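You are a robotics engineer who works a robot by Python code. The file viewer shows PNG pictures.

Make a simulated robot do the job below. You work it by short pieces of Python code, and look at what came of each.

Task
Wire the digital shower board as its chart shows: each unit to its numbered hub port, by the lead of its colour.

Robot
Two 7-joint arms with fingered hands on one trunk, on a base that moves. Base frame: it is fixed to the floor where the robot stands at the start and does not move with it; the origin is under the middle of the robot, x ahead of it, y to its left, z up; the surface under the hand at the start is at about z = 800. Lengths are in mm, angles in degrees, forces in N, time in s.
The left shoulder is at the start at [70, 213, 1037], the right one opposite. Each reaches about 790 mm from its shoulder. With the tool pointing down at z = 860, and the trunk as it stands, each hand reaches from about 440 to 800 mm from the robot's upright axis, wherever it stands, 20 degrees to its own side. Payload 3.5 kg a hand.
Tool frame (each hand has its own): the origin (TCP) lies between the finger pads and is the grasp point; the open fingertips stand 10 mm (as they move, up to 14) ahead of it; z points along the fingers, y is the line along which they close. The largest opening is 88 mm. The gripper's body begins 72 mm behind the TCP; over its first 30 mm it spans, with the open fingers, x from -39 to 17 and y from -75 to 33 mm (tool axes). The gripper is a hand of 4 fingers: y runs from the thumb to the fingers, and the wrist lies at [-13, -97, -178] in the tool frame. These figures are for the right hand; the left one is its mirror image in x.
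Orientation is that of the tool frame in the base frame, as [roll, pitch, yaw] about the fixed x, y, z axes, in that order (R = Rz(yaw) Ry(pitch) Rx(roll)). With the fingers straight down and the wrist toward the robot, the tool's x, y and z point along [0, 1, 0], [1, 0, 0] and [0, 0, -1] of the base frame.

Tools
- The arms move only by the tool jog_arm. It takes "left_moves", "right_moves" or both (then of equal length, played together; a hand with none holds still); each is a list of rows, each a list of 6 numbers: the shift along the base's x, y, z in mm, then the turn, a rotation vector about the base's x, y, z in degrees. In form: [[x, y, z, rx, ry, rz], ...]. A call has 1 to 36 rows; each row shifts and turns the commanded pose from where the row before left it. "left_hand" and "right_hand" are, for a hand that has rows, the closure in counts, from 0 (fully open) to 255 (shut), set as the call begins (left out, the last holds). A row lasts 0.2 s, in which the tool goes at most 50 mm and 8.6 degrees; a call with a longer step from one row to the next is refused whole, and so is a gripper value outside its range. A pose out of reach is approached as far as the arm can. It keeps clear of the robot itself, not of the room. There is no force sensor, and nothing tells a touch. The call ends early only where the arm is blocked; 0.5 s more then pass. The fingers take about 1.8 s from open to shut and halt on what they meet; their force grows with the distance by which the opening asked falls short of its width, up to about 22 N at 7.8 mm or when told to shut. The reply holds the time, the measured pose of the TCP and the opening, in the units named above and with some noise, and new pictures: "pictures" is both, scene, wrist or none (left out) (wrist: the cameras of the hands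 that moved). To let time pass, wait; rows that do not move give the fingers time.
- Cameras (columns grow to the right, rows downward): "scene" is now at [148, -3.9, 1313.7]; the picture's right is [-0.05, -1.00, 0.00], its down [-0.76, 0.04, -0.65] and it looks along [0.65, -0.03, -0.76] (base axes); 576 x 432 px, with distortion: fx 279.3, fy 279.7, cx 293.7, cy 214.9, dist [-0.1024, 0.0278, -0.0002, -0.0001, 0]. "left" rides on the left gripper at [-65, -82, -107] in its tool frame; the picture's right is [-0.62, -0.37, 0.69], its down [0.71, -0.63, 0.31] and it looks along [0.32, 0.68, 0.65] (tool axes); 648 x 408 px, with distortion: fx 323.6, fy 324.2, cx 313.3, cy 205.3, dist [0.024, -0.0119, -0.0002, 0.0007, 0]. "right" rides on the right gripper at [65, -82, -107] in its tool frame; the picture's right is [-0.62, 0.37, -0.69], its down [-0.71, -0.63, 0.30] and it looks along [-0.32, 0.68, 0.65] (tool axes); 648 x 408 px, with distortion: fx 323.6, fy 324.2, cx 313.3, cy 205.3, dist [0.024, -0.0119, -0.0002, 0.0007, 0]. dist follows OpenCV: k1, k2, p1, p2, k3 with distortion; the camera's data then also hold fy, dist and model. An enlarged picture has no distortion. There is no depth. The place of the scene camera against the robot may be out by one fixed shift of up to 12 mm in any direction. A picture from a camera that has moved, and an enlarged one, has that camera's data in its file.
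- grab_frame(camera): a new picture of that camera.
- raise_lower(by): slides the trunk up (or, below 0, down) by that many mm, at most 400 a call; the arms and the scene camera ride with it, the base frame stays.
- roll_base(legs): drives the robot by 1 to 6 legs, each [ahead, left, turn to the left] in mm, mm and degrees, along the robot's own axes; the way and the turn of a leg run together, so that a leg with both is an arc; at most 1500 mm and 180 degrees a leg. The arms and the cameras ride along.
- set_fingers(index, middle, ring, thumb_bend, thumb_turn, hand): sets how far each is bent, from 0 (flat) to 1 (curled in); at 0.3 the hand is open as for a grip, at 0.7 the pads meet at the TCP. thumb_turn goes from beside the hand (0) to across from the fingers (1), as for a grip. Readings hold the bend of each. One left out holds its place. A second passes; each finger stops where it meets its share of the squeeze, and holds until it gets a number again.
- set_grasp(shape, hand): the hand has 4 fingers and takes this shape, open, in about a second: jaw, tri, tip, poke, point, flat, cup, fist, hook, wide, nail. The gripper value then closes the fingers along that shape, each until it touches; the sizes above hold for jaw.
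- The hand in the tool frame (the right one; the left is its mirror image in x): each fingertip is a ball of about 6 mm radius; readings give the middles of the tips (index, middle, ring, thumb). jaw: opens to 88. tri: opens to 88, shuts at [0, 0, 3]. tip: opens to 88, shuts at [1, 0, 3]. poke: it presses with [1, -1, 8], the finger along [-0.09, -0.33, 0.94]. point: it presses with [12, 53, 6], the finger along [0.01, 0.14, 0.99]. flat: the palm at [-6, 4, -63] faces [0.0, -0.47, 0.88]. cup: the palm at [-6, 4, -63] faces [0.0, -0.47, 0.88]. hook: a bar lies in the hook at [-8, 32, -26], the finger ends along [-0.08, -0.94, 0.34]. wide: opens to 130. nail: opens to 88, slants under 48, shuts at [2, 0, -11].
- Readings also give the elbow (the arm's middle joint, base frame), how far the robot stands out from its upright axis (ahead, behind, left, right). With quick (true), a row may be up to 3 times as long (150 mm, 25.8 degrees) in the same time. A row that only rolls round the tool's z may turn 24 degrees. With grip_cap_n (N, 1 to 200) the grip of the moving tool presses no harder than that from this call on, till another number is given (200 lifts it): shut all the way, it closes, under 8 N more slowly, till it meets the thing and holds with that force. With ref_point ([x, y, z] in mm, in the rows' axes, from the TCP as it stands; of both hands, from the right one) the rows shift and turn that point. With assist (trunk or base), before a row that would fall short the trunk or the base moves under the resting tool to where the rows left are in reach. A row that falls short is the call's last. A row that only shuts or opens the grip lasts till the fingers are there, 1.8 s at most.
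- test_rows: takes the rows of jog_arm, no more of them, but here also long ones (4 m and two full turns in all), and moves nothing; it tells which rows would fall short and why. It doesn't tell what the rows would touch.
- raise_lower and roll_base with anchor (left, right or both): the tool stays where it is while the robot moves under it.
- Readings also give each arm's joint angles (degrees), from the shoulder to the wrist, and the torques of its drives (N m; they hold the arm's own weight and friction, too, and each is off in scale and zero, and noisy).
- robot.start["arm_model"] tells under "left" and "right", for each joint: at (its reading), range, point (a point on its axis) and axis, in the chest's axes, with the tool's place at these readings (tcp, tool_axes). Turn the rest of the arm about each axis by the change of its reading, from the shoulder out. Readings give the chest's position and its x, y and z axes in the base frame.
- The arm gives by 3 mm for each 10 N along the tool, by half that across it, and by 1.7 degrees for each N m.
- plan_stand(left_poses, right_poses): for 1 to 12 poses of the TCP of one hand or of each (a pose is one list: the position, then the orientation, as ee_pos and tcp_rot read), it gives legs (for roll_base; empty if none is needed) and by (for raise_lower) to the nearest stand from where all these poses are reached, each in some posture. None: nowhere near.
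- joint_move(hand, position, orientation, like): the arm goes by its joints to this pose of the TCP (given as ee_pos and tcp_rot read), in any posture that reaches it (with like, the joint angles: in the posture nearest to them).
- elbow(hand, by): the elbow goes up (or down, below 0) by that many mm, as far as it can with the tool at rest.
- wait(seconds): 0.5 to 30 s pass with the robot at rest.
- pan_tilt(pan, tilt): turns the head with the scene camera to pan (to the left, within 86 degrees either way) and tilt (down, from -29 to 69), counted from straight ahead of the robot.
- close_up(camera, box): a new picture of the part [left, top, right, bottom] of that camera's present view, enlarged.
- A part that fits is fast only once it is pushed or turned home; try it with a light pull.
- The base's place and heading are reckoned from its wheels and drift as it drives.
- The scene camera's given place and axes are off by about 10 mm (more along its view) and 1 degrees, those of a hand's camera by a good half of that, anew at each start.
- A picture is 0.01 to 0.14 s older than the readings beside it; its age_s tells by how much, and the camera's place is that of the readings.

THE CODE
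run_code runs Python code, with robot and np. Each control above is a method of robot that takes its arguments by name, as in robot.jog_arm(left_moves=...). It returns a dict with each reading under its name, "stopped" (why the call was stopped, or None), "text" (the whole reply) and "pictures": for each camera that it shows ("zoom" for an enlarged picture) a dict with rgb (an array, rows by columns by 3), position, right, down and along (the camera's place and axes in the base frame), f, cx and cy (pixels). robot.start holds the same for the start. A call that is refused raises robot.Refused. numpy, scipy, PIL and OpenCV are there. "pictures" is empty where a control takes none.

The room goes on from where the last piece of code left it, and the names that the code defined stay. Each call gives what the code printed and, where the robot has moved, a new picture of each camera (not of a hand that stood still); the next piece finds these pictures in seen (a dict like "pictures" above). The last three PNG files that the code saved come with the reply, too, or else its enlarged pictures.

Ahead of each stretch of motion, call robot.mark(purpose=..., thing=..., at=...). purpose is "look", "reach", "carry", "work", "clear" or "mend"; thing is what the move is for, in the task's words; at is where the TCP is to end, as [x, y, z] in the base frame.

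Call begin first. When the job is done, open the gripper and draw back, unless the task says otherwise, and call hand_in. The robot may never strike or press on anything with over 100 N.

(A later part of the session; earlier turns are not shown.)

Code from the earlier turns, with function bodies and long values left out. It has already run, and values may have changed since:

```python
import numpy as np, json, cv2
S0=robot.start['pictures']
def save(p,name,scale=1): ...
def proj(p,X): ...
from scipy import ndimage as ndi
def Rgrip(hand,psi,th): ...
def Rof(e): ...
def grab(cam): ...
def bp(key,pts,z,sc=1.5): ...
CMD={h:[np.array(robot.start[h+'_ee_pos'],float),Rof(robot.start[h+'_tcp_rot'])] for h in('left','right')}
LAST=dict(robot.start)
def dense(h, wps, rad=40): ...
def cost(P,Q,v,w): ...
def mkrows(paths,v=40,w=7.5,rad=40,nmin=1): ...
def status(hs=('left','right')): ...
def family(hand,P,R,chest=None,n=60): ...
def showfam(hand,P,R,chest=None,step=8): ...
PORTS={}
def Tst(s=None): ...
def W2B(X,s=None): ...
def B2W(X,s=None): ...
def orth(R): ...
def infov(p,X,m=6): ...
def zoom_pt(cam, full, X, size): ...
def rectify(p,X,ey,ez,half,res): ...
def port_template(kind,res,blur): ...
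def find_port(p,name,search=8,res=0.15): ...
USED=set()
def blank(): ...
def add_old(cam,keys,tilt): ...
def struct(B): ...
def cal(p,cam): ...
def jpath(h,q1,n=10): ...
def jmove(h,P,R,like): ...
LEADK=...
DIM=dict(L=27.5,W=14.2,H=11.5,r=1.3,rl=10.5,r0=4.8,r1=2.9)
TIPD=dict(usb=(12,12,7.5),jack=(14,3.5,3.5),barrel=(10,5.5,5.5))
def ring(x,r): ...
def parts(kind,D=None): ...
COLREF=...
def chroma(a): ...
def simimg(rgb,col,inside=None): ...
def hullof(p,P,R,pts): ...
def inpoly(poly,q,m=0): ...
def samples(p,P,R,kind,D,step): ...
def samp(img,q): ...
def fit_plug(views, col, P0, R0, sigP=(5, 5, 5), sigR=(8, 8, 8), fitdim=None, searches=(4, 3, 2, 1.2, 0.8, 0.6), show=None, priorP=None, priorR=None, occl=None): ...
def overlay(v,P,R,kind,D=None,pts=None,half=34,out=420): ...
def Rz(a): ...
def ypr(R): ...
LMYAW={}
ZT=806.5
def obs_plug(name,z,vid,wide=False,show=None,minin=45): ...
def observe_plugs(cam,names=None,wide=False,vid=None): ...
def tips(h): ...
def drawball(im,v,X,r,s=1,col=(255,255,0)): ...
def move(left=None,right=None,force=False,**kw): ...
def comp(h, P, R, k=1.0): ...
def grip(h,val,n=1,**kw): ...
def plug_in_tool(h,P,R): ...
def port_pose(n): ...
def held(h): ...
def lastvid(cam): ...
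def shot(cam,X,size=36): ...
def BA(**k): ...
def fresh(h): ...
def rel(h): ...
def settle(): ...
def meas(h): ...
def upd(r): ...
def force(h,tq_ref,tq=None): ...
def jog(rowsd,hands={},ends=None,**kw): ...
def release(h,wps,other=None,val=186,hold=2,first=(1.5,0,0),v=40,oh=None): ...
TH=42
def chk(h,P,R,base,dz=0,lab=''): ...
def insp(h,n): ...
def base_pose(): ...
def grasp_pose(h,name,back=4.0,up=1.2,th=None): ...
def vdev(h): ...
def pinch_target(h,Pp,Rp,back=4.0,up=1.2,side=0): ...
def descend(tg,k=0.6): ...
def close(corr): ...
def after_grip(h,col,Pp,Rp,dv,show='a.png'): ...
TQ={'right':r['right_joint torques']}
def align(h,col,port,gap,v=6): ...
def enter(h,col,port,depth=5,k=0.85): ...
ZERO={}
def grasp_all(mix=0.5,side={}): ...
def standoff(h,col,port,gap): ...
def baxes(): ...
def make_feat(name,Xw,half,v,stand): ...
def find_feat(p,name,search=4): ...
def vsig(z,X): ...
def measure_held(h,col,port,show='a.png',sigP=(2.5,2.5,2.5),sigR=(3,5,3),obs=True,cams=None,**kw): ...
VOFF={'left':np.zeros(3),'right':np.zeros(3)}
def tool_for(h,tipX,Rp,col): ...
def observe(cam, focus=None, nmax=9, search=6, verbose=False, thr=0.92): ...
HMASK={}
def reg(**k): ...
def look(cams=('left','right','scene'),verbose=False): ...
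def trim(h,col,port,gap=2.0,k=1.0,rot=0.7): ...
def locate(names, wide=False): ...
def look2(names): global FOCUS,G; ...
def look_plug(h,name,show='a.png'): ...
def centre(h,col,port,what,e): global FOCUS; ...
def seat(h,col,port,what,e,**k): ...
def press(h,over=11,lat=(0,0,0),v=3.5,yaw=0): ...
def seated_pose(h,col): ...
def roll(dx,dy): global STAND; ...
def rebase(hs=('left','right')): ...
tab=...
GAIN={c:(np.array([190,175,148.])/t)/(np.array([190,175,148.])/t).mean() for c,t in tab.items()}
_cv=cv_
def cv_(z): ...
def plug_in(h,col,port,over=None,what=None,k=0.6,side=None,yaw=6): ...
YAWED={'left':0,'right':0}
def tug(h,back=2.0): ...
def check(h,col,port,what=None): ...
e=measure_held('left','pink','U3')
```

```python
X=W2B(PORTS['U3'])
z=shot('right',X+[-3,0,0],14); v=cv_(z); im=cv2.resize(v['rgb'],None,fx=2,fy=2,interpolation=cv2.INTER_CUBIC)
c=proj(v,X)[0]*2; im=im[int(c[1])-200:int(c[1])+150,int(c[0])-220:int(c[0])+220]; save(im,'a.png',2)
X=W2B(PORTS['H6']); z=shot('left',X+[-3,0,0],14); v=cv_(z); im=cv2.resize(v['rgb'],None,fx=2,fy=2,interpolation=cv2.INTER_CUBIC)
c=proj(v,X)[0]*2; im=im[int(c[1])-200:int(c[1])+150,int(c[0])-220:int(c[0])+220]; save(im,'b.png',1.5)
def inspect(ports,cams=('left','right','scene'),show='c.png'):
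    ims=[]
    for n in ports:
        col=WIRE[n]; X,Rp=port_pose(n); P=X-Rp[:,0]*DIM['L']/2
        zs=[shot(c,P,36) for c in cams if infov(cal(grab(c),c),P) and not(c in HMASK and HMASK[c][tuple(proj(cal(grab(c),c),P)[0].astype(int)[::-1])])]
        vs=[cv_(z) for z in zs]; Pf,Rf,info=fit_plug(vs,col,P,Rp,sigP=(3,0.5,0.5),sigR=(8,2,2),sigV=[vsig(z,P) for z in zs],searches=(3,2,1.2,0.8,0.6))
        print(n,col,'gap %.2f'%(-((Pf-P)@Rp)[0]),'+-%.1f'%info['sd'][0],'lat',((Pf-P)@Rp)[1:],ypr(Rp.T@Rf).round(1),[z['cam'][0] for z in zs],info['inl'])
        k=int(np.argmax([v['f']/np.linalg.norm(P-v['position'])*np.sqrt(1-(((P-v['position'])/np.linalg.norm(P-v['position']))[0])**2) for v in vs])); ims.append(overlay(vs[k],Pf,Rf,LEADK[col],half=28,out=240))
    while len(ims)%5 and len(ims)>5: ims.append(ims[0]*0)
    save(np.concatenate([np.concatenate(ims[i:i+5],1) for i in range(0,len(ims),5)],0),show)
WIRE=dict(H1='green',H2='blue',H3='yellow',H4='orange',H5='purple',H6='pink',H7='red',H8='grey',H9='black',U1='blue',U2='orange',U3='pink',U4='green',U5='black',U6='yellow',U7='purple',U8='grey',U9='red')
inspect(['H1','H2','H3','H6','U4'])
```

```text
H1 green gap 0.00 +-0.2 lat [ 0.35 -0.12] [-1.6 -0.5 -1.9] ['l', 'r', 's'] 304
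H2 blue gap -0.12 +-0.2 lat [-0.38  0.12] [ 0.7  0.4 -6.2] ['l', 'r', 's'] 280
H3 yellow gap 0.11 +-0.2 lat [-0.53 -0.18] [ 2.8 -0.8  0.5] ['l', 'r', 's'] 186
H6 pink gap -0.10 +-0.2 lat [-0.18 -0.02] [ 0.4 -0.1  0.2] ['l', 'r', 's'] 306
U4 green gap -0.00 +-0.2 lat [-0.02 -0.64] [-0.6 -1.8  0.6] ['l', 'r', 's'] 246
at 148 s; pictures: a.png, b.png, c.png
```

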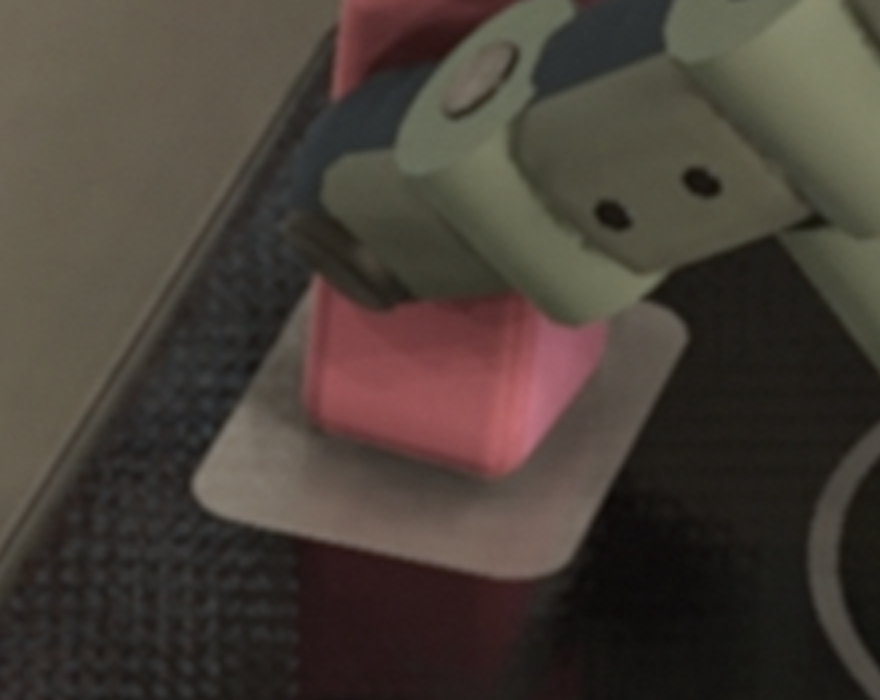

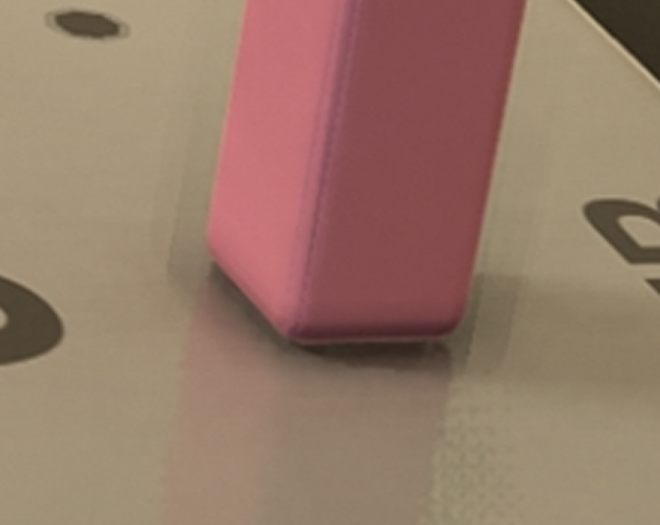

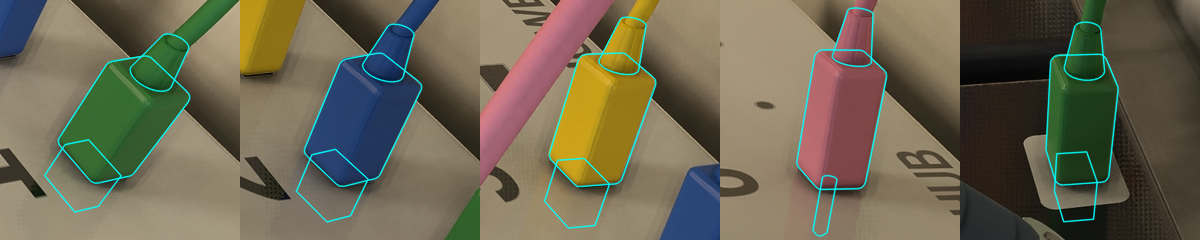

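```python
robot.mark(purpose='clear',thing='pink lead, plug in the left speaker',at=[590,300,1060])
r=release('left',[([590,300,1060],Rgrip('left',10,TH))],first=(2,0,0)); USED.add('U3')
look(); inspect(['U3'])
LMYAW['orangeL']=90; locate(['orangeL','orangeR','greyL','redL'])
for base in((-130,130),(-160,130),(-110,130)):
    chk('left',*grasp_pose('left','orangeL'),base,lab='oL');chk('right',*grasp_pose('right','orangeR'),base,lab='oR')
for base in((20,130),(0,130)):
    chk('left',*insp('left','U2'),base,lab='U2');chk('right',*insp('right','H4'),base,lab='H4')
FULL={c:cal(grab(c),c) for c in('left','right','scene')}
```

```text
left P [ 589.92  300.08 1058.82] err [-0.08  0.08 -1.18] rot err [ 0.24  0.18 -0.28] open 26.7 q [152.1, 55.0, 40.9, 92.1, 33.4, -31.1, -129.2] elbow [184.9, 451.1, 1190.5]
t 149.9 base [7.8, 3.5, -0.1] chest [12.3, 6.9, 1037.3] stopped None
reg: chi 0.44 max 1.4 stand [-0.11  0.31] 0.03 | l 11 [-0.4 -0.1 -1. ] [-0.02 -0.05  0.11] r 14 [ 0.1  0.3 -0.2] [ 0.05 -0.1   0.07] s 19 [ 0.3  0.4 -0.4] [-0.   -0.04  0.01]
U3 pink gap 0.56 +-0.2 lat [0.11 0.19] [-0.4  0.4  8.6] ['l', 'r', 's'] 272
orangeL ok 72 moved [-1.69 -2.44] yaw 89.9
orangeR ok 121 moved [0.1  0.29] yaw -90.1
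greyL ok 60 moved [ 0.11 -0.08] yaw 92.8
redL ok 90 moved [0.11 0.05] yaw 89.9
oL left (-130, 130) 0 [(20, [130, -1, 24, 124, 64, 21, 6], [184, 323, 1205])]
oR right (-130, 130) 0 [(20, [130, -3, 24, 124, 63, 20, 7], [183, -57, 1206])]
oL left (-160, 130) 0 [(23, [128, 0, 23, 117, 61, 20, -1], [158, 329, 1200])]
oR right (-160, 130) 0 [(22, [128, -1, 24, 117, 62, 19, 0], [158, -67, 1199])]
oL left (-110, 130) 0 [(15, [130, -2, 26, 129, 66, 22, 11], [203, 320, 1207])]
oR right (-110, 130) 0 [(15, [130, -3, 26, 129, 67, 21, 12], [203, -57, 1206])]
U2 left (20, 130) 0 [(43, [127, 30, 40, 69, 6, -35, -119], [316, 473, 1180])]
H4 right (20, 130) 0 [(45, [114, 22, 41, 73, 0, -17, -118], [356, -176, 1133])]
U2 left (0, 130) 0 [(47, [123, 26, 39, 61, 3, -39, -117], [310, 456, 1170])]
H4 right (0, 130) 0 [(42, [112, 19, 41, 65, -1, -21, -117], [344, -161, 1122])]
at 150 s; pictures: scene, left, c.png
```

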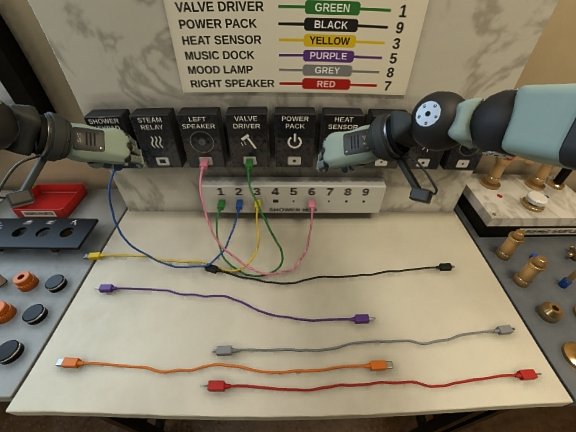

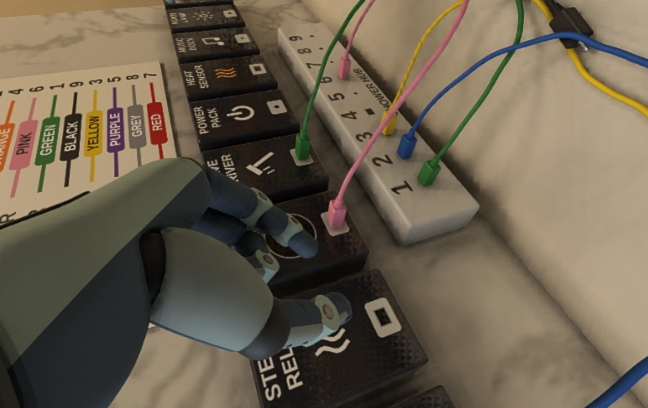

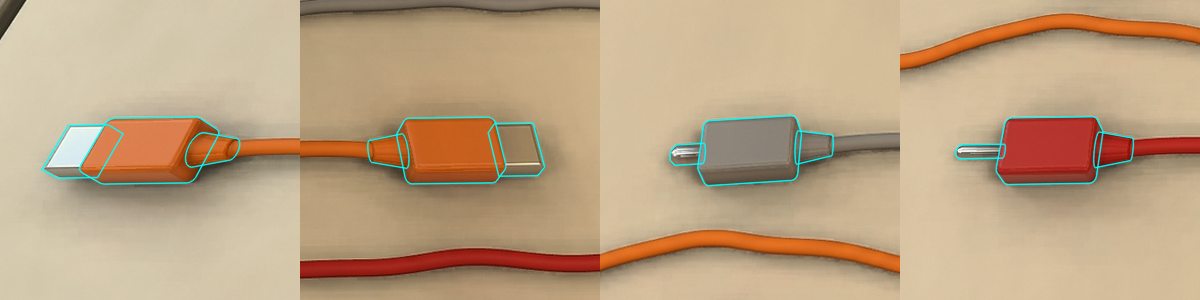

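```python
ims=[]
for n in('U3','U4','H6'):
    X,Rp=port_pose(n); P=X-Rp[:,0]*DIM['L']/2
    for c in('left','right'):
        z=shot(c,P,30); v=cv_(z)
        Pf,Rf,info=fit_plug([v],WIRE[n],P,Rp,sigP=(3,0.1,0.1),sigR=(10,2,2),sigV=[0.05],searches=(2,1.2,0.8,0.6)); print(n,c,((Pf-P)@Rp),ypr(Rp.T@Rf),info['inl'],vsig(z,P))
        if n=='U3':
            ppm=v['f']/((P-v['position'])@v['along']); cc=proj(v,X-[3,0,0])[0]; s=500/(2*15*ppm); M=np.array([[s,0,250-s*cc[0]],[0,s,250-s*cc[1]]])
            im=cv2.warpAffine(v['rgb'],M,(500,500),flags=cv2.INTER_CUBIC); uv,idx=hullof(v,P,Rf,parts('jack')[0]); cv2.polylines(im,[((uv[idx]*s+M[:,2])*16).astype(np.int32)],True,(0,255,255),1,cv2.LINE_AA,4)
            pl=proj(v,[X+Rp[:,1]*a*15+[0,0,b*11] for a,b in((1,1),(1,-1),(-1,-1),(-1,1))]); cv2.polylines(im,[((pl*s+M[:,2])*16).astype(np.int32)],True,(255,255,0),1,cv2.LINE_AA,4); ims.append(im)
save(np.concatenate(ims,1),'a.png')
```

```text
U3 left [-0.15 -0.02  0.04] [0.25 0.05 8.38] 88 0.2009768394032522
U3 right [-0.57  0.04  0.17] [-0.22  0.47  9.36] 101 0.20821956920179657
U4 left [-0.2   0.19 -0.48] [-0.91 -1.92  2.83] 73 0.2110794478676326
U4 right [-0.13 -0.12 -0.33] [-0.57 -2.36 -2.02] 76 0.1980070091881142
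H6 left [ 0.19 -0.05  0.09] [0.4  0.   0.75] 113 0.23707835608673059
H6 right [ 0.17 -0.09 -0.04] [ 0.75  0.57 -1.39] 103 0.1865120232470539
at 150 s; pictures: a.png
```

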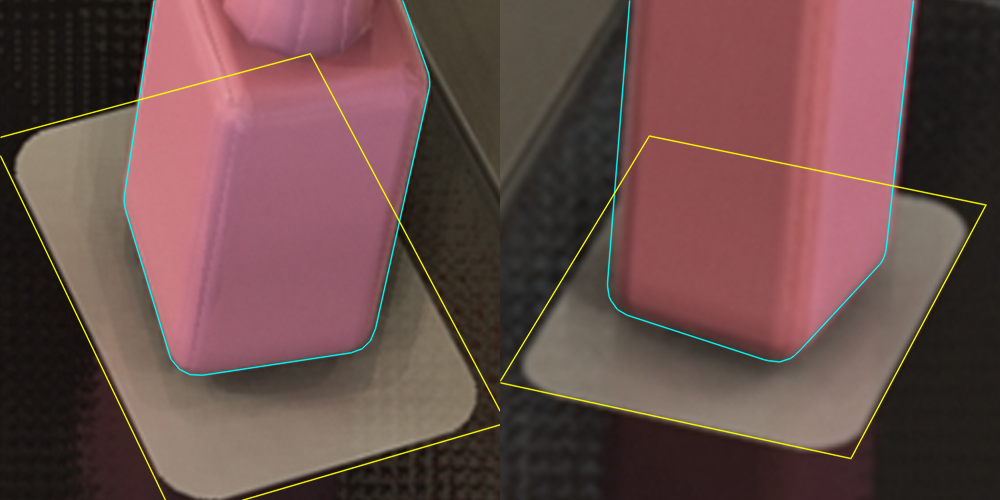

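```python
robot.mark(purpose='reach',thing='orange lead, both plugs',at=[337,-141,809])
roll(-145,125); rebase()
locate(['orangeL','orangeR'])
PL_,RL_=grasp_pose('left','orangeL'); PR_,RR_=grasp_pose('right','orangeR')
Rw=[(PR_+[0,10,100],RR_),(PR_+[0,0,28],RR_)]
Lw=[(PL_+[0,-5,100],RL_),(PL_+[0,0,28],RL_)]
r=move(left=Lw,right=Rw,rad=25)
look2({'left':'orangeL','right':'orangeR'})
def near_cords(h,X,rad=30):
    # a top view of the table round a plug, from the hand camera
    v=cv_(shot(h,X,60)); im,n=rectify(v,np.r_[X[:2],ZT-4.3],[0,-1.,0],[-1.,0,0],45,0.25); return im
```

```text
base [-140.4  128.6    0.2] None
view 180 scene H7 t1 t2 d3 t3 H8 i5 n5 i4 n4 d2 H9 n6 d1 i3 n3 U2 i2 n2
reg: chi 0.28 max 0.7 stand [-0.26 -1.85] 0.05 | s 19 [0.  0.  0.3] [-0.01  0.01  0.01]
orangeL ok 99 moved [0.4  0.32] yaw 90.0
orangeR ok 111 moved [0.02 0.05] yaw -90.1
left P [338.15 398.51 837.44] err [-1.11 -0.85 -0.  ] rot err [-0.08  0.12 -0.43] open 26.7 q [133.6, 3.5, 29.0, 124.7, 67.4, 19.2, 1.0] elbow [163.6, 345.8, 1221.4]
right P [ 339.48 -142.6   835.86] err [ 1.69 -2.19 -1.59] rot err [ 0.06 -0.49  0.43] open 23.0 q [139.0, -11.0, 16.1, 125.8, 49.3, 16.1, 5.7] elbow [141.4, -20.3, 1240.6]
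t 155.7 base [-140.4, 128.6, 0.2] chest [-134.3, 129.1, 1037.6] stopped None
reg: chi 0.38 max 1.6 stand [ 0.42 -2.37] 0.04 | l 0 [ 0.  0. -0.] [-0. -0. -0.] r 7 [-1.4  0.7 -0.4] [-0.07  0.01  0.05] s 33 [ 0.8 -0.5 -0.3] [-0.01 -0.02 -0.01]
orangeL d [-1.03 -0.16 -0.49] yaw [88.97  0.43  0.47] n 56 58 off [ 0.23 -0.  ]
orangeR d [ 0.24 -0.67 -0.51] yaw [-88.91   0.85  -1.23] n 90 94 off [-0.23 -0.02]
at 156 s; pictures: scene, right, left, c.png, a.png, b.png
```

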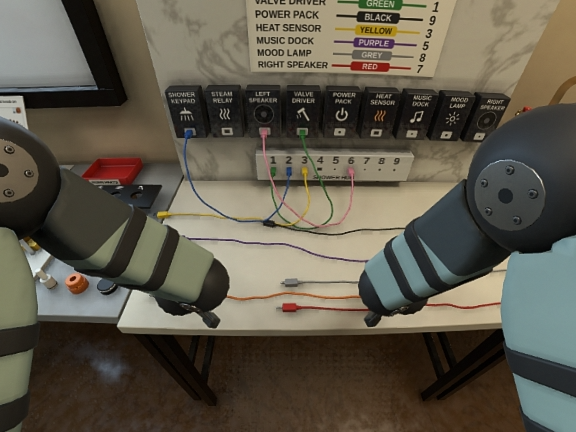

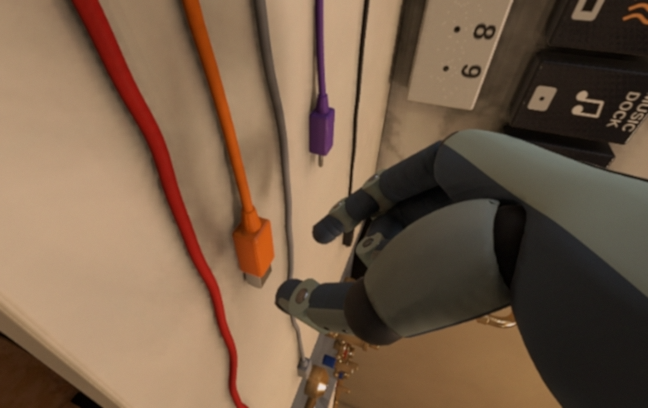

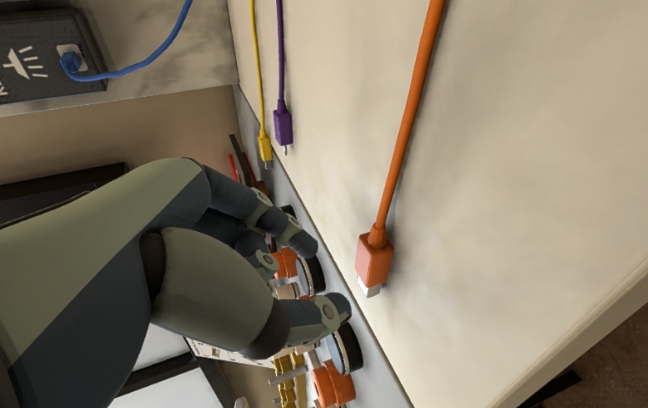

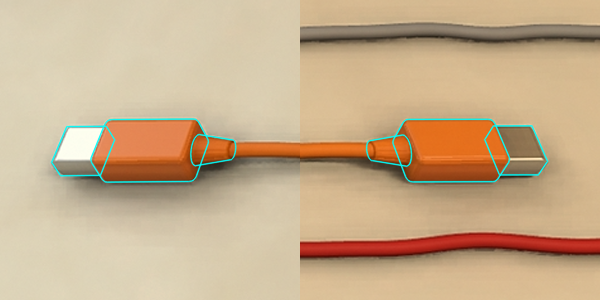

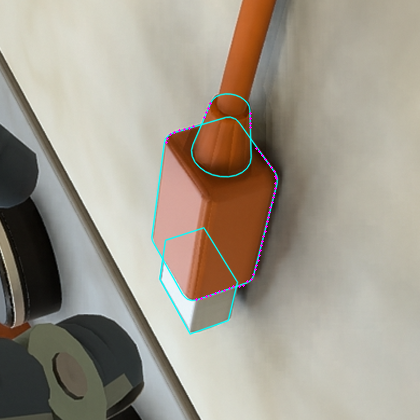

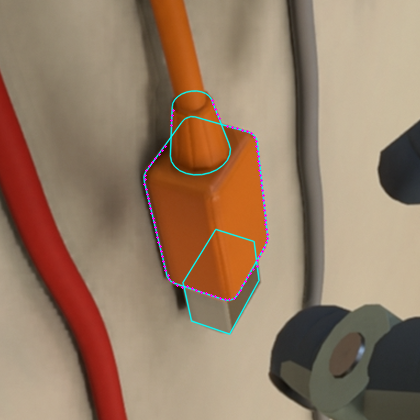

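```python
def sound(hs):
    ok=True
    for h in hs:
        t=LAST[h+'_fingertips']; ok&=abs(t[3][0]-t[0][0])<2.8 and LAST[h+'_opening']>6
    return ok
if grasp_all(side={'right':2.5}) and sound(['left','right']):
    VOFF['right']=np.zeros(3); VOFF['left']=np.zeros(3)
    robot.mark(purpose='carry',thing='orange lead to hub port 4 and the steam relay',at=[694,45,875])
    Rw=[(CMD['right'][0]+[5,15,90],None),([430,-20,1030],Rgrip('right',-5,TH))]
    Lw=[(CMD['left'][0]+[5,0,90],None),([440,320,1060],Rgrip('left',5,TH))]
    r=move(left=Lw,right=Rw,rad=25); print(r['left_fingertips'],r['right_fingertips'])
```

```text
left off target [-2.95  0.62  0.36]
right off target [ 1.46 -1.13 -1.06]
left closed 14.5 [-0.6, 10.5, 2.5] [-0.7, -13.1, 2.0]
right closed 10.3 [1.4, 11.0, 3.3] [-0.3, -10.3, 2.0]
left in tool: before [ 2.   -1.87  7.04] fit [ 2.91 -0.33  6.87] ypr [86.88 -0.35  1.94] 25 26
right in tool: before [-3.04  0.13  7.75] fit [-3.34 -0.01  6.63] ypr [-89.27   0.47   0.52] 30 37
left P [ 438.78  319.76 1061.03] err [-1.22 -0.24  1.03] rot err [ 0.38 -0.01 -0.34] open 12.0 q [154.9, 41.9, 33.6, 99.3, 16.2, -26.9, -113.6] elbow [49.0, 529.0, 1235.9]
right P [ 430.05  -20.82 1029.11] err [ 0.05 -0.82 -0.89] rot err [0.62 0.16 0.11] open 8.7 q [157.9, 29.3, 18.6, 105.5, -4.4, -18.6, -101.4] elbow [57.4, -222.8, 1270.3]
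t 162.7 base [-140.4, 128.6, 0.2] chest [-134.6, 129.3, 1037.3] stopped None
[[-0.8, 10.2, 2.7], [7.1, -2.2, -49.6], [21.4, -4.0, -55.1], [1.0, -11.8, 1.5]] [[0.0, 11.0, 2.7], [-7.4, -1.4, -48.8], [-20.7, -4.2, -54.6], [-0.3, -10.3, 2.0]]
at 163 s; pictures: scene, right, left, a.png, b.png
```

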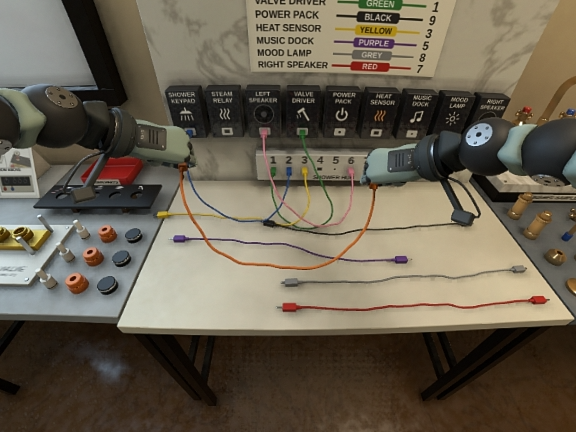

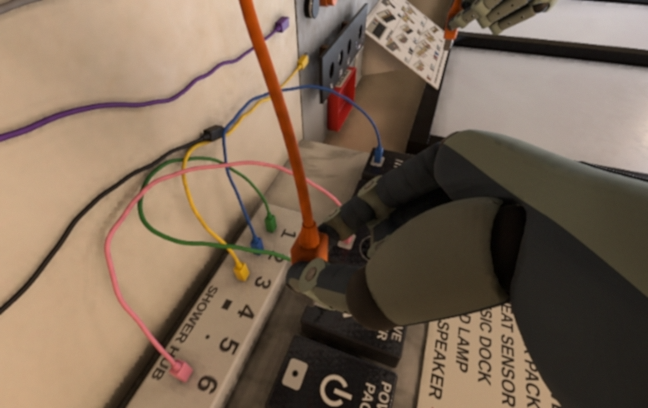

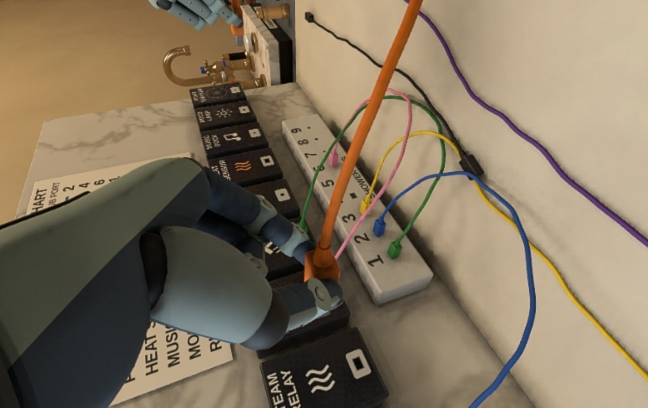

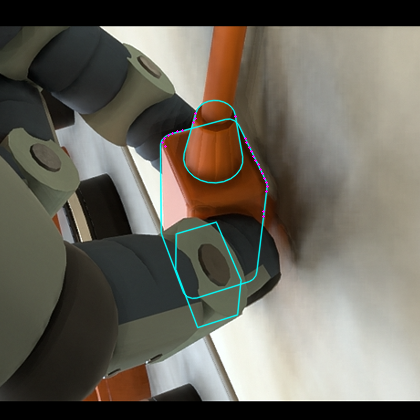

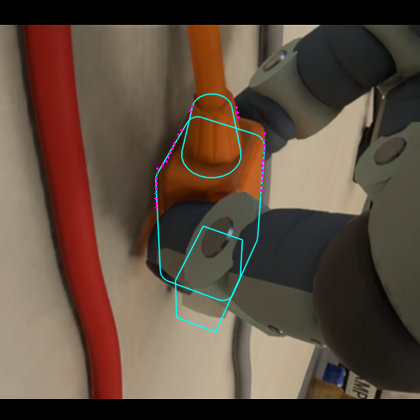

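```python
def trace(col,box,cams=('left','right','scene'),step=3,need=None):
    vs=[]
    for c in cams:
        z=grab(c); z['cam']=c; z['vid']=lastvid(c); v=cv_(z); 
        a=v['rgb'].astype(np.float32); ch=chroma(a); c0=chroma(COLREF[col]); ct=chroma((190,175,148)); ax=c0-ct; n=np.linalg.norm(ax); ax/=n
        u=(ch-ct)@ax/n; w=np.abs((ch-ct)@np.array([-ax[1],ax[0]]))/n; m=(u>0.35)&(w<0.12+0.3*np.clip(u,0,1.2))
        vs.append((v,ndi.distance_transform_edt(~m)))
    g=np.stack(np.meshgrid(*[np.arange(a,b,step) for a,b in box],indexing='ij'),-1).reshape(-1,3).astype(float); g=W2B(g); cnt=np.zeros(len(g),int)
    for v,D in vs:
        uv=proj(v,g); d=(g-v['position'])@v['along']; H,W=D.shape; ok=(d>30)&(uv[:,0]>=0)&(uv[:,0]<W-1)&(uv[:,1]>=0)&(uv[:,1]<H-1)
        dd=np.full(len(g),99.); dd[ok]=D[uv[ok,1].round().astype(int),uv[ok,0].round().astype(int)]*d[ok]/v['f']; cnt+=dd<2.6
    pts=B2W(g[cnt>=(need or len(vs))]); out=[]
    while len(pts):
        i=pts[:,2].argmax(); m=np.linalg.norm(pts-pts[i],axis=1)<22; out.append(pts[m].mean(0)); pts=pts[~m]
    return np.array(out).round()
for c in('green','pink','blue'): print(c,trace(c,((480,700),(-80,430),(800,1000))).astype(int).tolist())
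blank()
```

```text
green [[600, 75, 951], [585, 65, 935], [573, 54, 917], [566, 45, 901], [689, 181, 875], [552, 30, 870], [697, 182, 864], [633, 183, 858], [616, 180, 851], [597, 174, 840], [537, 36, 831], [526, 100, 815], [567, 156, 818], [543, 121, 806], [537, 100, 803]]
pink [[627, 196, 970], [496, 166, 974], [607, 190, 955], [593, 185, 941], [571, 173, 914], [558, 162, 896], [550, 147, 878], [686, -42, 876], [695, -46, 868], [664, -43, 869], [543, 130, 863], [687, -44, 864], [536, 113, 850], [516, 72, 840], [577, -23, 837], [520, 53, 832], [530, 88, 833], [527, 68, 824], [531, 30, 823], [562, -14, 833], [534, 51, 814], [538, 72, 817], [542, 13, 816], [546, 43, 804], [546, 55, 805]]
blue [[595, 385, 940], [569, 370, 900], [686, 137, 875], [697, 138, 869], [648, 140, 867], [660, 139, 867], [518, 231, 850], [533, 233, 834], [565, 178, 827], [544, 200, 825], [546, 236, 821], [555, 197, 815], [562, 203, 805], [563, 239, 804]]
at 163 s; pictures: z.png
```

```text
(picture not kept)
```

```python
roll(155,0); rebase()
P1,R1=standoff('right','orange','H4',12); P2,R2=standoff('left','orange','U2',30); print(P1,P2)
Rw=[(P1+[-30,-55,65],R1),(P1+[-14,-12,12],R1),(P1,R1)]
Lw=[(P2+[-25,0,25],R2),(P2,R2)]
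r=move(left=Lw,right=Rw,rad=15,v=30); print(r['left_fingertips'],r['right_fingertips'])
FOCUS=[W2B(PORTS['H4']),W2B(PORTS['U2'])]
e=measure_held('right','orange','H4',sigP=(3,3,3)); eL=measure_held('left','orange','U2',sigP=(3,3,3),obs=False,show='b.png')
```

```text
base [ 14.8 129.2  -0.2] None
view 184 scene H5 H4 d4 d6 t1 t2 t0 U5 i5 H8 d8 H9 d9 d2 d1 n5 i4 n4 n6 i3 n3 U2
reg: chi 0.27 max 0.5 stand [-0.63 -1.04] 0.02 | s 22 [ 0. -0. -0.] [-0.01 -0.   -0.  ]
[668.65  43.88 873.91] [651.37 298.53 992.56]
left P [650.63 298.63 992.82] err [-0.74  0.1   0.26] rot err [0.35 0.07 0.15] open 11.9 q [138.0, 36.8, 35.1, 89.0, 6.1, -25.3, -116.3] elbow [273.6, 503.3, 1202.6]
right P [667.69  43.23 872.19] err [-0.95 -0.65 -1.71] rot err [0.76 0.21 0.56] open 8.7 q [124.2, 18.2, 23.5, 85.6, -15.3, -9.4, -108.6] elbow [336.4, -167.5, 1177.3]
t 169.2 base [14.7, 129.2, -0.2] chest [22.4, 129.7, 1037.7] stopped None
[[-0.8, 10.2, 2.7], [7.1, -2.2, -49.6], [21.4, -4.0, -55.1], [0.0, -11.0, 2.6]] [[0.6, 9.7, 3.0], [-7.4, -1.4, -48.8], [-20.7, -4.2, -54.6], [-0.1, -11.3, 1.6]]
reg: chi 1.80 max 17.8 stand [-0.78 -1.54] -0.03 | l 16 [-0.5 -0.9 -0.7] [-0.02 -0.12 -0.05] r 5 [ 0.6  1.  -0.1] [-0.07 -0.12 -0.  ] s 9 [-0. -0. -0.] [-0.   -0.   -0.06]
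orange H4 TIP [-13.35   1.46  -1.3 ] ypr [ 0.9 -0.8 -1.2] in tool [-2.7  0.1  5.8] chg [ 0.7  0.1 -0.8] n 107 124 sd [0.2 0.2 0.2 0.7 0.3 0.7] sv [0.2 0.2 0.3] off [ 0.2  0.1  0.2 -0.1  0.1 -0. ]
orange U2 TIP [-31.52   0.51   1.01] ypr [ 1.5 -2.4  3.8] in tool [ 3.1 -0.5  6.5] chg [ 0.2 -0.2 -0.4] n 111 128 sd [0.2 0.2 0.1 0.5 0.3 0.7] sv [0.2 0.2 0.3] off [-0.1 -0.1 -0.2 -0.2  0.  -0.4]
at 170 s; pictures: scene, right, left, a.png, b.png
```

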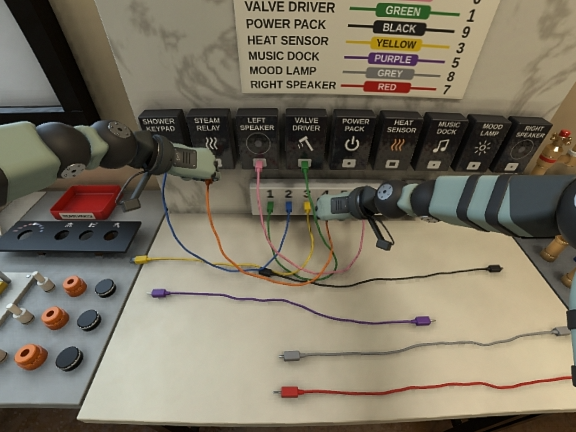

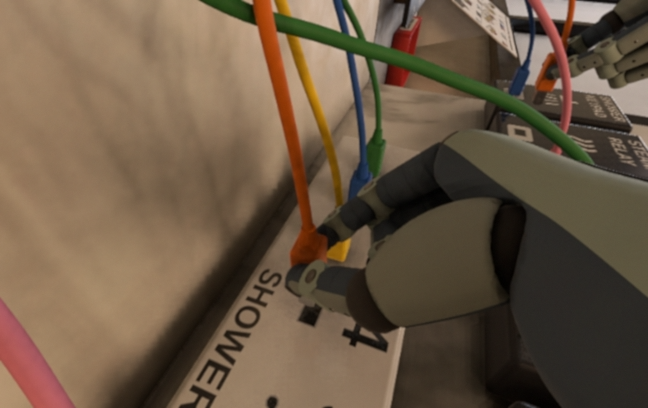

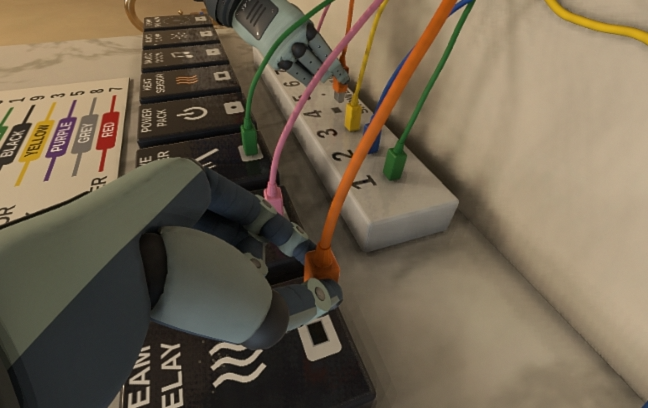

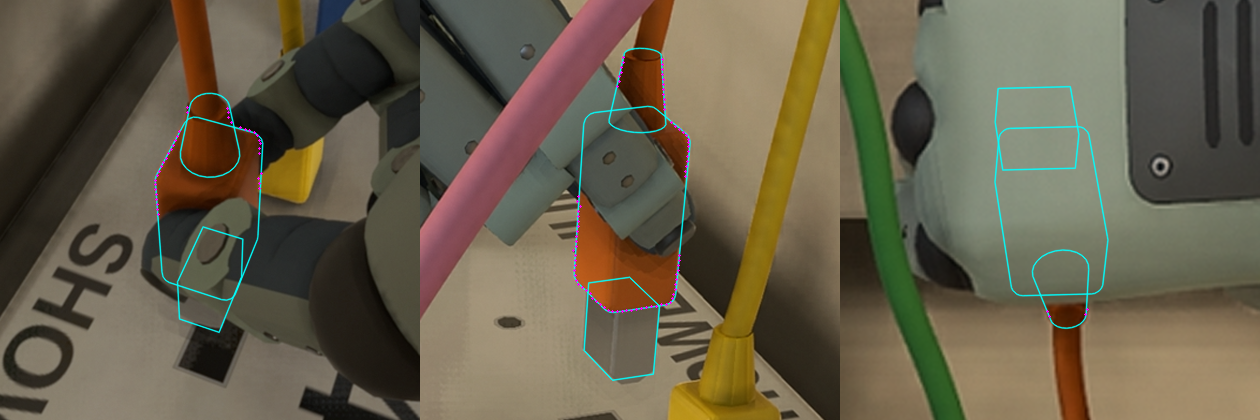

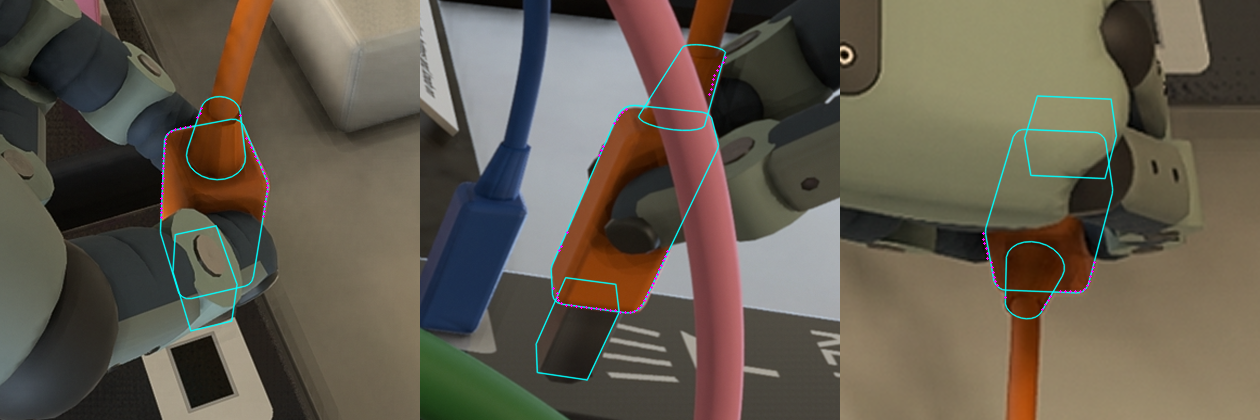

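```python
def align(h,col,port,gap,v=6,e=None):
    X,Rp=port_pose(port); P,R=comp(h,*tool_for(h,X-Rp[:,0]*gap,Rp,col))
    if e is not None and e[2]<0: P[2]-=min(1.8,-0.55*e[2]+0.3)   # the arm catches up by itself after a way down
    return move(**{h:[(P,R)]},v=v,quiet=True)
def centre(h,col,port,what,e):
    global FOCUS
    FOCUS=[W2B(PORTS[port])]
    robot.mark(purpose='work',thing='%s lead, plug into %s'%(col,what),at=[float(x) for x in (W2B(PORTS[port])+[-20,0,4]).round()])
    if e[0]<-7: align(h,col,port,4.0,e=e); e=measure_held(h,col,port)
    for gap in (2.8,2.2,1.8):
        if max(abs(e[1]),abs(e[2]))<0.9: break
        trim(h,col,port,gap=min(gap,-e[0]),k=0.8); e=measure_held(h,col,port)
    return max(abs(e[1]),abs(e[2]))<1.1
ok=seat('right','orange','H4','hub port 4',e,yaw=7)
```

```text
reg: chi 1.91 max 17.8 stand [-0.79 -1.57] -0.03 | l 14 [-0.1 -0.9 -0.6] [-0.03 -0.06 -0.08] r 5 [0.1 1.  0. ] [ 0.06 -0.    0.1 ] s 9 [ 0.1  0.  -0.1] [-0.01 -0.   -0.07]
orange H4 TIP [-3.63 -1.2  -0.81] ypr [-1.2 -0.2 -0.3] in tool [-2.4  0.2  5.5] chg [ 0.3  0.1 -0.3] n 95 120 sd [0.2 0.2 0.2 0.7 0.4 0.8] sv [0.2 0.2 0.3] off [ 0.2  0.1  0.2 -0.1 -0.1  0. ]
trim [0.67 0.59 0.72]
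reg: chi 1.93 max 17.8 stand [-0.76 -1.28] -0.01 | l 14 [-0.3 -0.7 -0.6] [-0.03 -0.06 -0.06] r 6 [ 0.3 -0.5 -0.3] [-0.08 -0.04 -0.07] s 9 [ 0.1  0.1 -0.1] [-0.01 -0.01 -0.05]
orange H4 TIP [-3.54 -0.75 -0.25] ypr [ 0.4 -0.3 -0.3] in tool [-2.6 -0.1  5.9] chg [-0.2 -0.3  0.4] n 101 124 sd [0.2 0.2 0.2 0.7 0.3 0.6] sv [0.2 0.2 0.3] off [ 0.1  0.1  0.1 -0.1 -0.1  0. ]
force [ 9.23  0.05 -1.88] err [-2.9   1.53 -0.46]
reg: chi 2.20 max 17.8 stand [-0.74 -1.14] 0.0 | l 12 [ 0.1 -0.7 -0.5] [-0.04  0.02 -0.1 ] r 4 [-0.1 -0.3 -0.6] [ 0.05 -0.01  0.1 ] s 9 [ 0.   0.2 -0.1] [-0.01 -0.   -0.04]
orange H4 TIP [-0.23 -2.02 -1.9 ] ypr [-8.1  2.   9.2] in tool [ 0.3 -0.   5.4] chg [ 2.9  0.  -0.4] n 121 140 sd [0.2 0.2 0.2 0.7 0.2 0.4] sv [0.2 0.2 0.3] off [ 0.1  0.1  0.1 -0.2 -0.1  0.1]
NOT IN
at 174 s; pictures: scene, right, a.png
```

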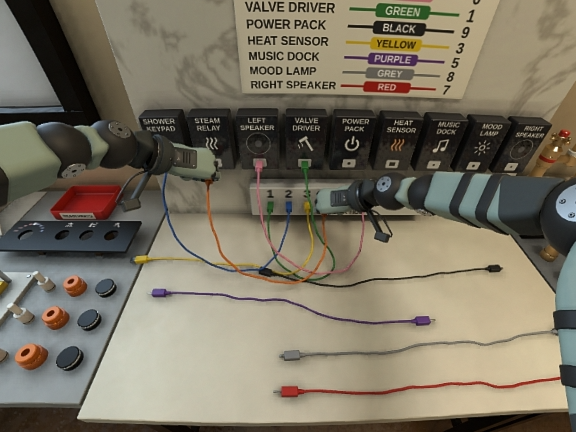

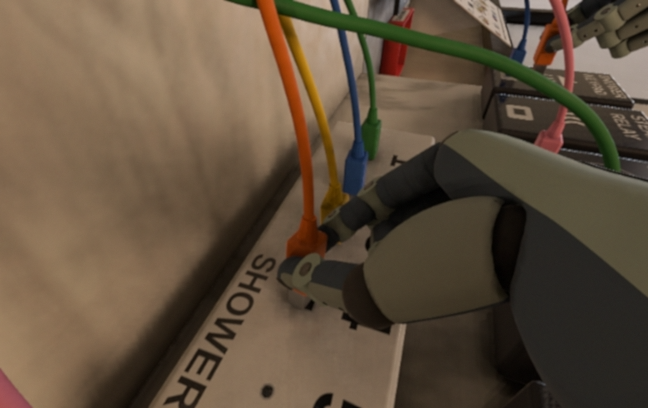

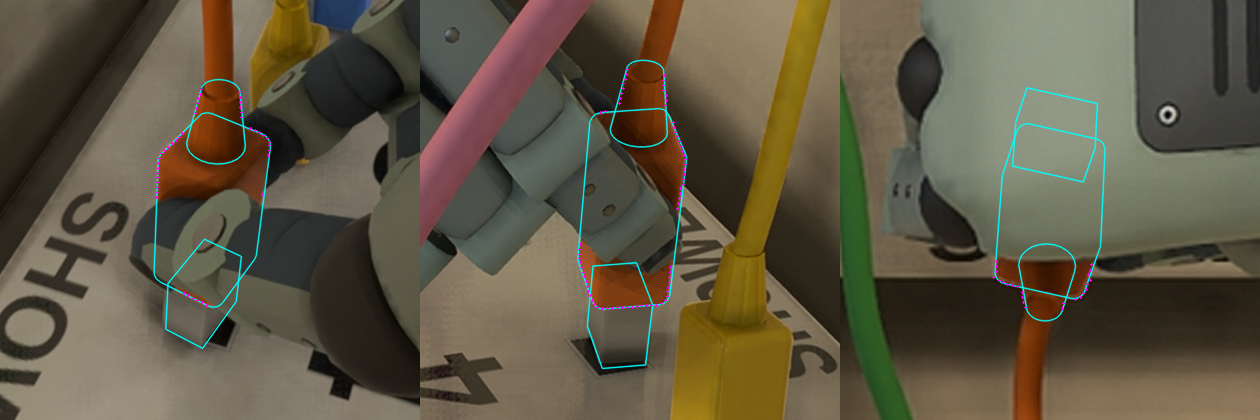

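```python
robot.mark(purpose='mend',thing='orange lead, blade caught on the edge of hub port 4',at=[679,45,875])
r=move(right=[(CMD['right'][0]+[-7.5,0.8,1.2],None)],v=4,quiet=True); print(force('right',TQ['right']),r['right_fingertips'])
e=measure_held('right','orange','H4',sigR=(8,5,8))
e=measure_held('right','orange','H4',obs=False)
```

```text
[ 1.06 -0.66  1.  ] [[1.1, 8.3, 3.5], [-7.4, -1.4, -48.8], [-20.7, -4.2, -54.6], [-7.3, -10.2, 1.7]]
reg: chi 2.26 max 19.1 stand [-0.71 -0.99] 0.01 | l 15 [-0.3 -0.6 -0.6] [-0.03 -0.05 -0.04] r 5 [ 0.2  0.5 -0.8] [-0.03 -0.1   0.05] s 9 [ 0.   0.1 -0.1] [-0.01 -0.   -0.02]
orange H4 TIP [-3.78 -1.3  -1.74] ypr [-3.3  3.2  8.8] in tool [-1.  -0.7  5.9] chg [-1.2 -0.7  0.5] n 112 130 sd [0.2 0.2 0.2 0.6 0.2 0.6] sv [0.2 0.2 0.3] off [ 0.2  0.1  0.1 -0.1 -0.   0.2]
orange H4 TIP [-3.78 -1.17 -1.71] ypr [-3.1  3.1  8.8] in tool [-1.  -0.7  5.9] chg [-0.  0. -0.] n 114 129 sd [0.2 0.2 0.2 0.6 0.2 0.6] sv [0.2 0.2 0.3] off [ 0.2  0.1  0.1 -0.1 -0.   0.2]
at 178 s; pictures: scene, right, a.png
```

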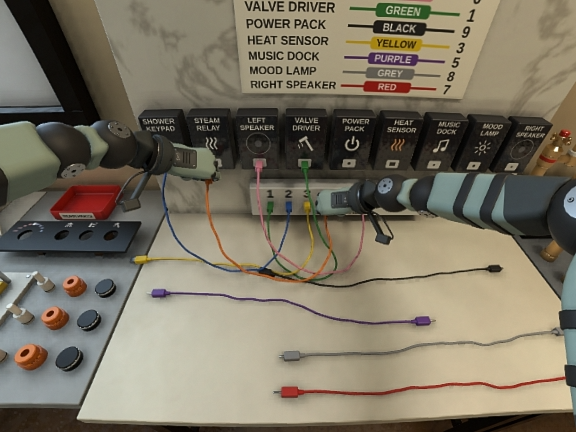

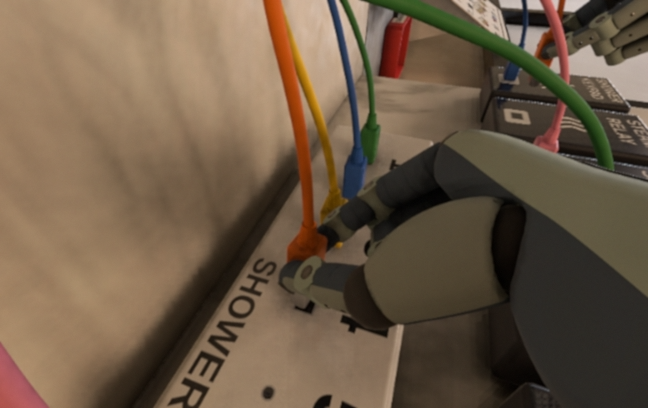

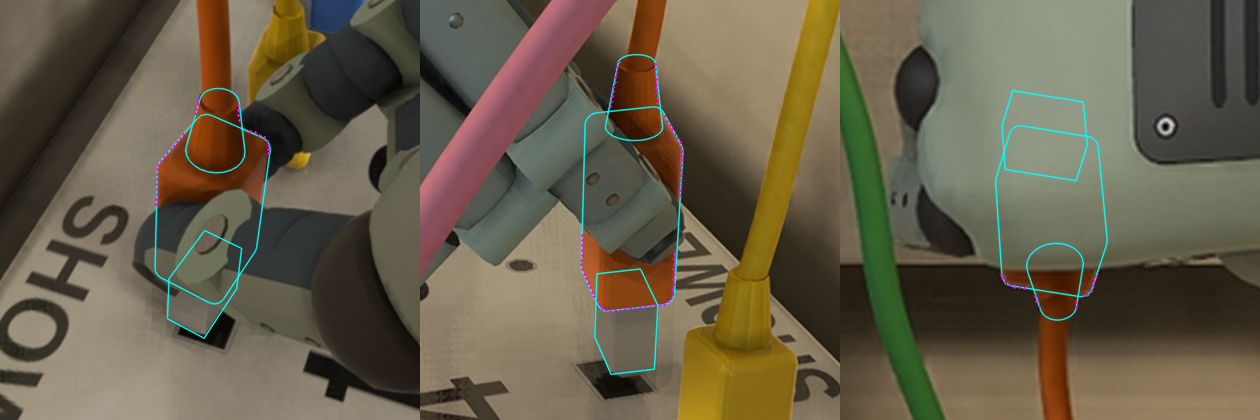

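```python
trim('right','orange','H4',gap=3.2,rot=0.9); e=measure_held('right','orange','H4'); print(LAST['right_fingertips'],LAST['right_opening'])
```

```text
trim [0.3  0.19 0.13]
reg: chi 2.28 max 19.1 stand [-0.63 -0.66] 0.05 | l 13 [ 0.2 -0.2 -0.5] [-0.05  0.07 -0.07] r 4 [-0.3 -0.5 -0.4] [0.03 0.03 0.03] s 7 [ 0.1  0.3 -0. ] [-0.02  0.01  0.  ]
orange H4 TIP [-2.06  0.18  0.62] ypr [ 0.3  0.5 -0.3] in tool [-0.9 -0.7  5.7] chg [ 0.1 -0.  -0.2] n 88 110 sd [0.2 0.2 0.2 0.7 0.3 0.6] sv [0.2 0.2 0.3] off [ 0.1  0.1  0.1 -0.2 -0.1  0. ]
[[1.1, 8.3, 3.5], [-7.4, -1.4, -48.8], [-20.7, -4.2, -54.6], [1.3, -11.3, 3.6]] 8.5
at 179 s; pictures: scene, right, a.png
```

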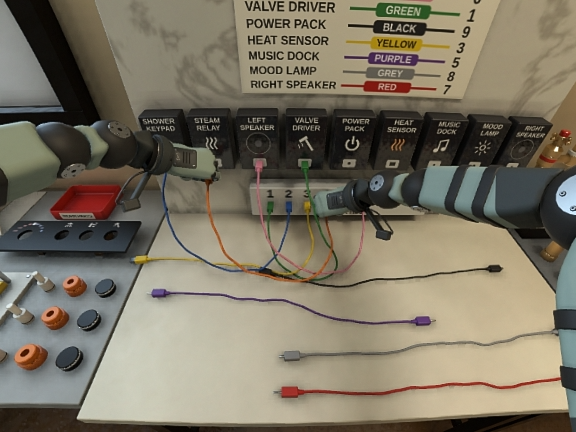

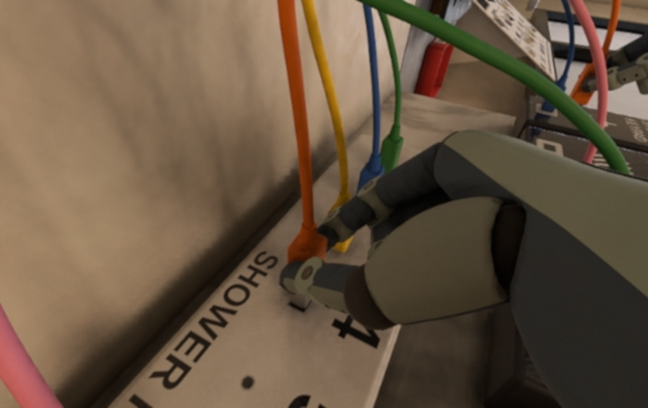

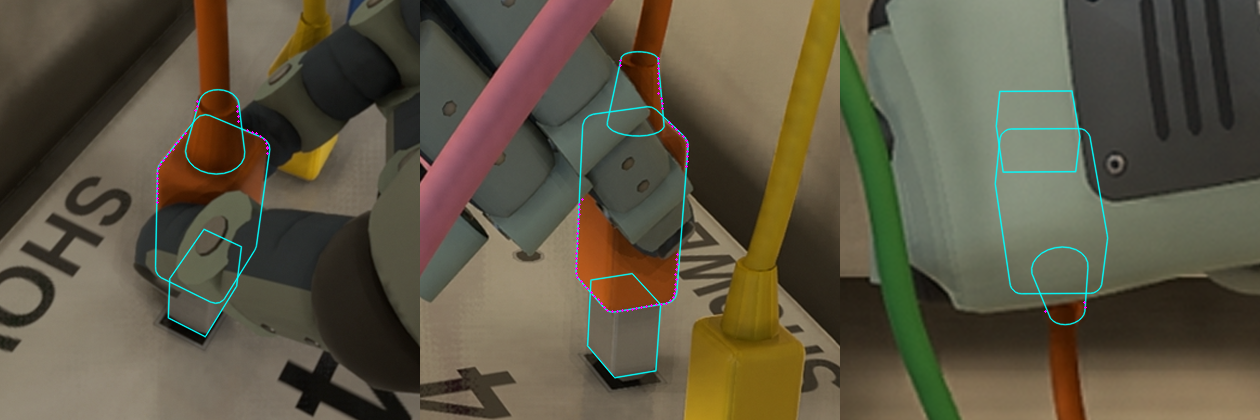

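```python
def plug_in(h,col,port,over=None,what=None,k=0.5,side=None,yaw=6):
    full=TIPD[LEADK[col]][0]; sg=1 if h=='left' else -1
    over=(9.5 if LEADK[col]=='usb' else 8.0) if over is None else over; side=(1.5 if h=='right' else 1.0) if side is None else side
    enter(h,col,port,k=k,depth=3.0); e=measure_held(h,col,port,show='a.png')
    if e[0]<0.9 or abs(e[1])>1.6 or abs(e[2])>1.6: print('NOT IN'); return False
    X,Rp=port_pose(port); c=(held(h)[0]+VOFF[h]-X)@Rp
    lat=Rp@np.array([0,sg*side-0.6*c[1],0.2-0.6*c[2]])
    press(h,over=over,lat=lat,yaw=-sg*yaw); ZERO[h]-=Rp[:,1]*sg*side*0.8; YAWED[h]=-sg*yaw; e=measure_held(h,col,port,show='a.png')
    if e[0]<full-0.6: print('NOT HOME'); return False
    return check(h,col,port,what)
def centre(h,col,port,what,e):
    global FOCUS
    FOCUS=[W2B(PORTS[port])]; tol=0.7
    robot.mark(purpose='work',thing='%s lead, plug into %s'%(col,what),at=[float(x) for x in (W2B(PORTS[port])+[-20,0,4]).round()])
    if e[0]<-7: align(h,col,port,4.5,e=e); e=measure_held(h,col,port)
    for gap in (2.6,2.0,1.6,1.4):
        if max(abs(e[1]),abs(e[2]))<tol and e[0]>-3.2: break
        trim(h,col,port,gap=min(gap,-e[0]),k=0.85); e=measure_held(h,col,port)
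    return max(abs(e[1]),abs(e[2]))<0.9
robot.mark(purpose='work',thing='orange lead, plug into hub port 4',at=[694,45,875])
ok=plug_in('right','orange','H4',what='hub port 4',k=0.2,yaw=7)
```

```text
force [ 8.37  1.3  -0.78] err [-2.69 -0.27  0.26]
reg: chi 2.52 max 19.5 stand [-0.68 -0.81] 0.05 | l 12 [0.4 0.5 0.7] [-0.06  0.06 -0.01] r 4 [ 0.   0.4 -1. ] [-0.06  0.06  0.06] s 7 [ 0.1  0.4 -0. ] [-0.03  0.01 -0.01]
orange H4 TIP [-0.66  2.33  1.71] ypr [ 3.8 -0.5 -3.5] in tool [-1.1 -0.3  5.4] chg [-0.2  0.4 -0.3] n 92 109 sd [0.2 0.2 0.2 0.9 0.3 0.5] sv [0.2 0.2 0.3] off [ 0.2  0.1  0.2 -0.2  0.  -0. ]
NOT IN
at 180 s; pictures: scene, a.png
```

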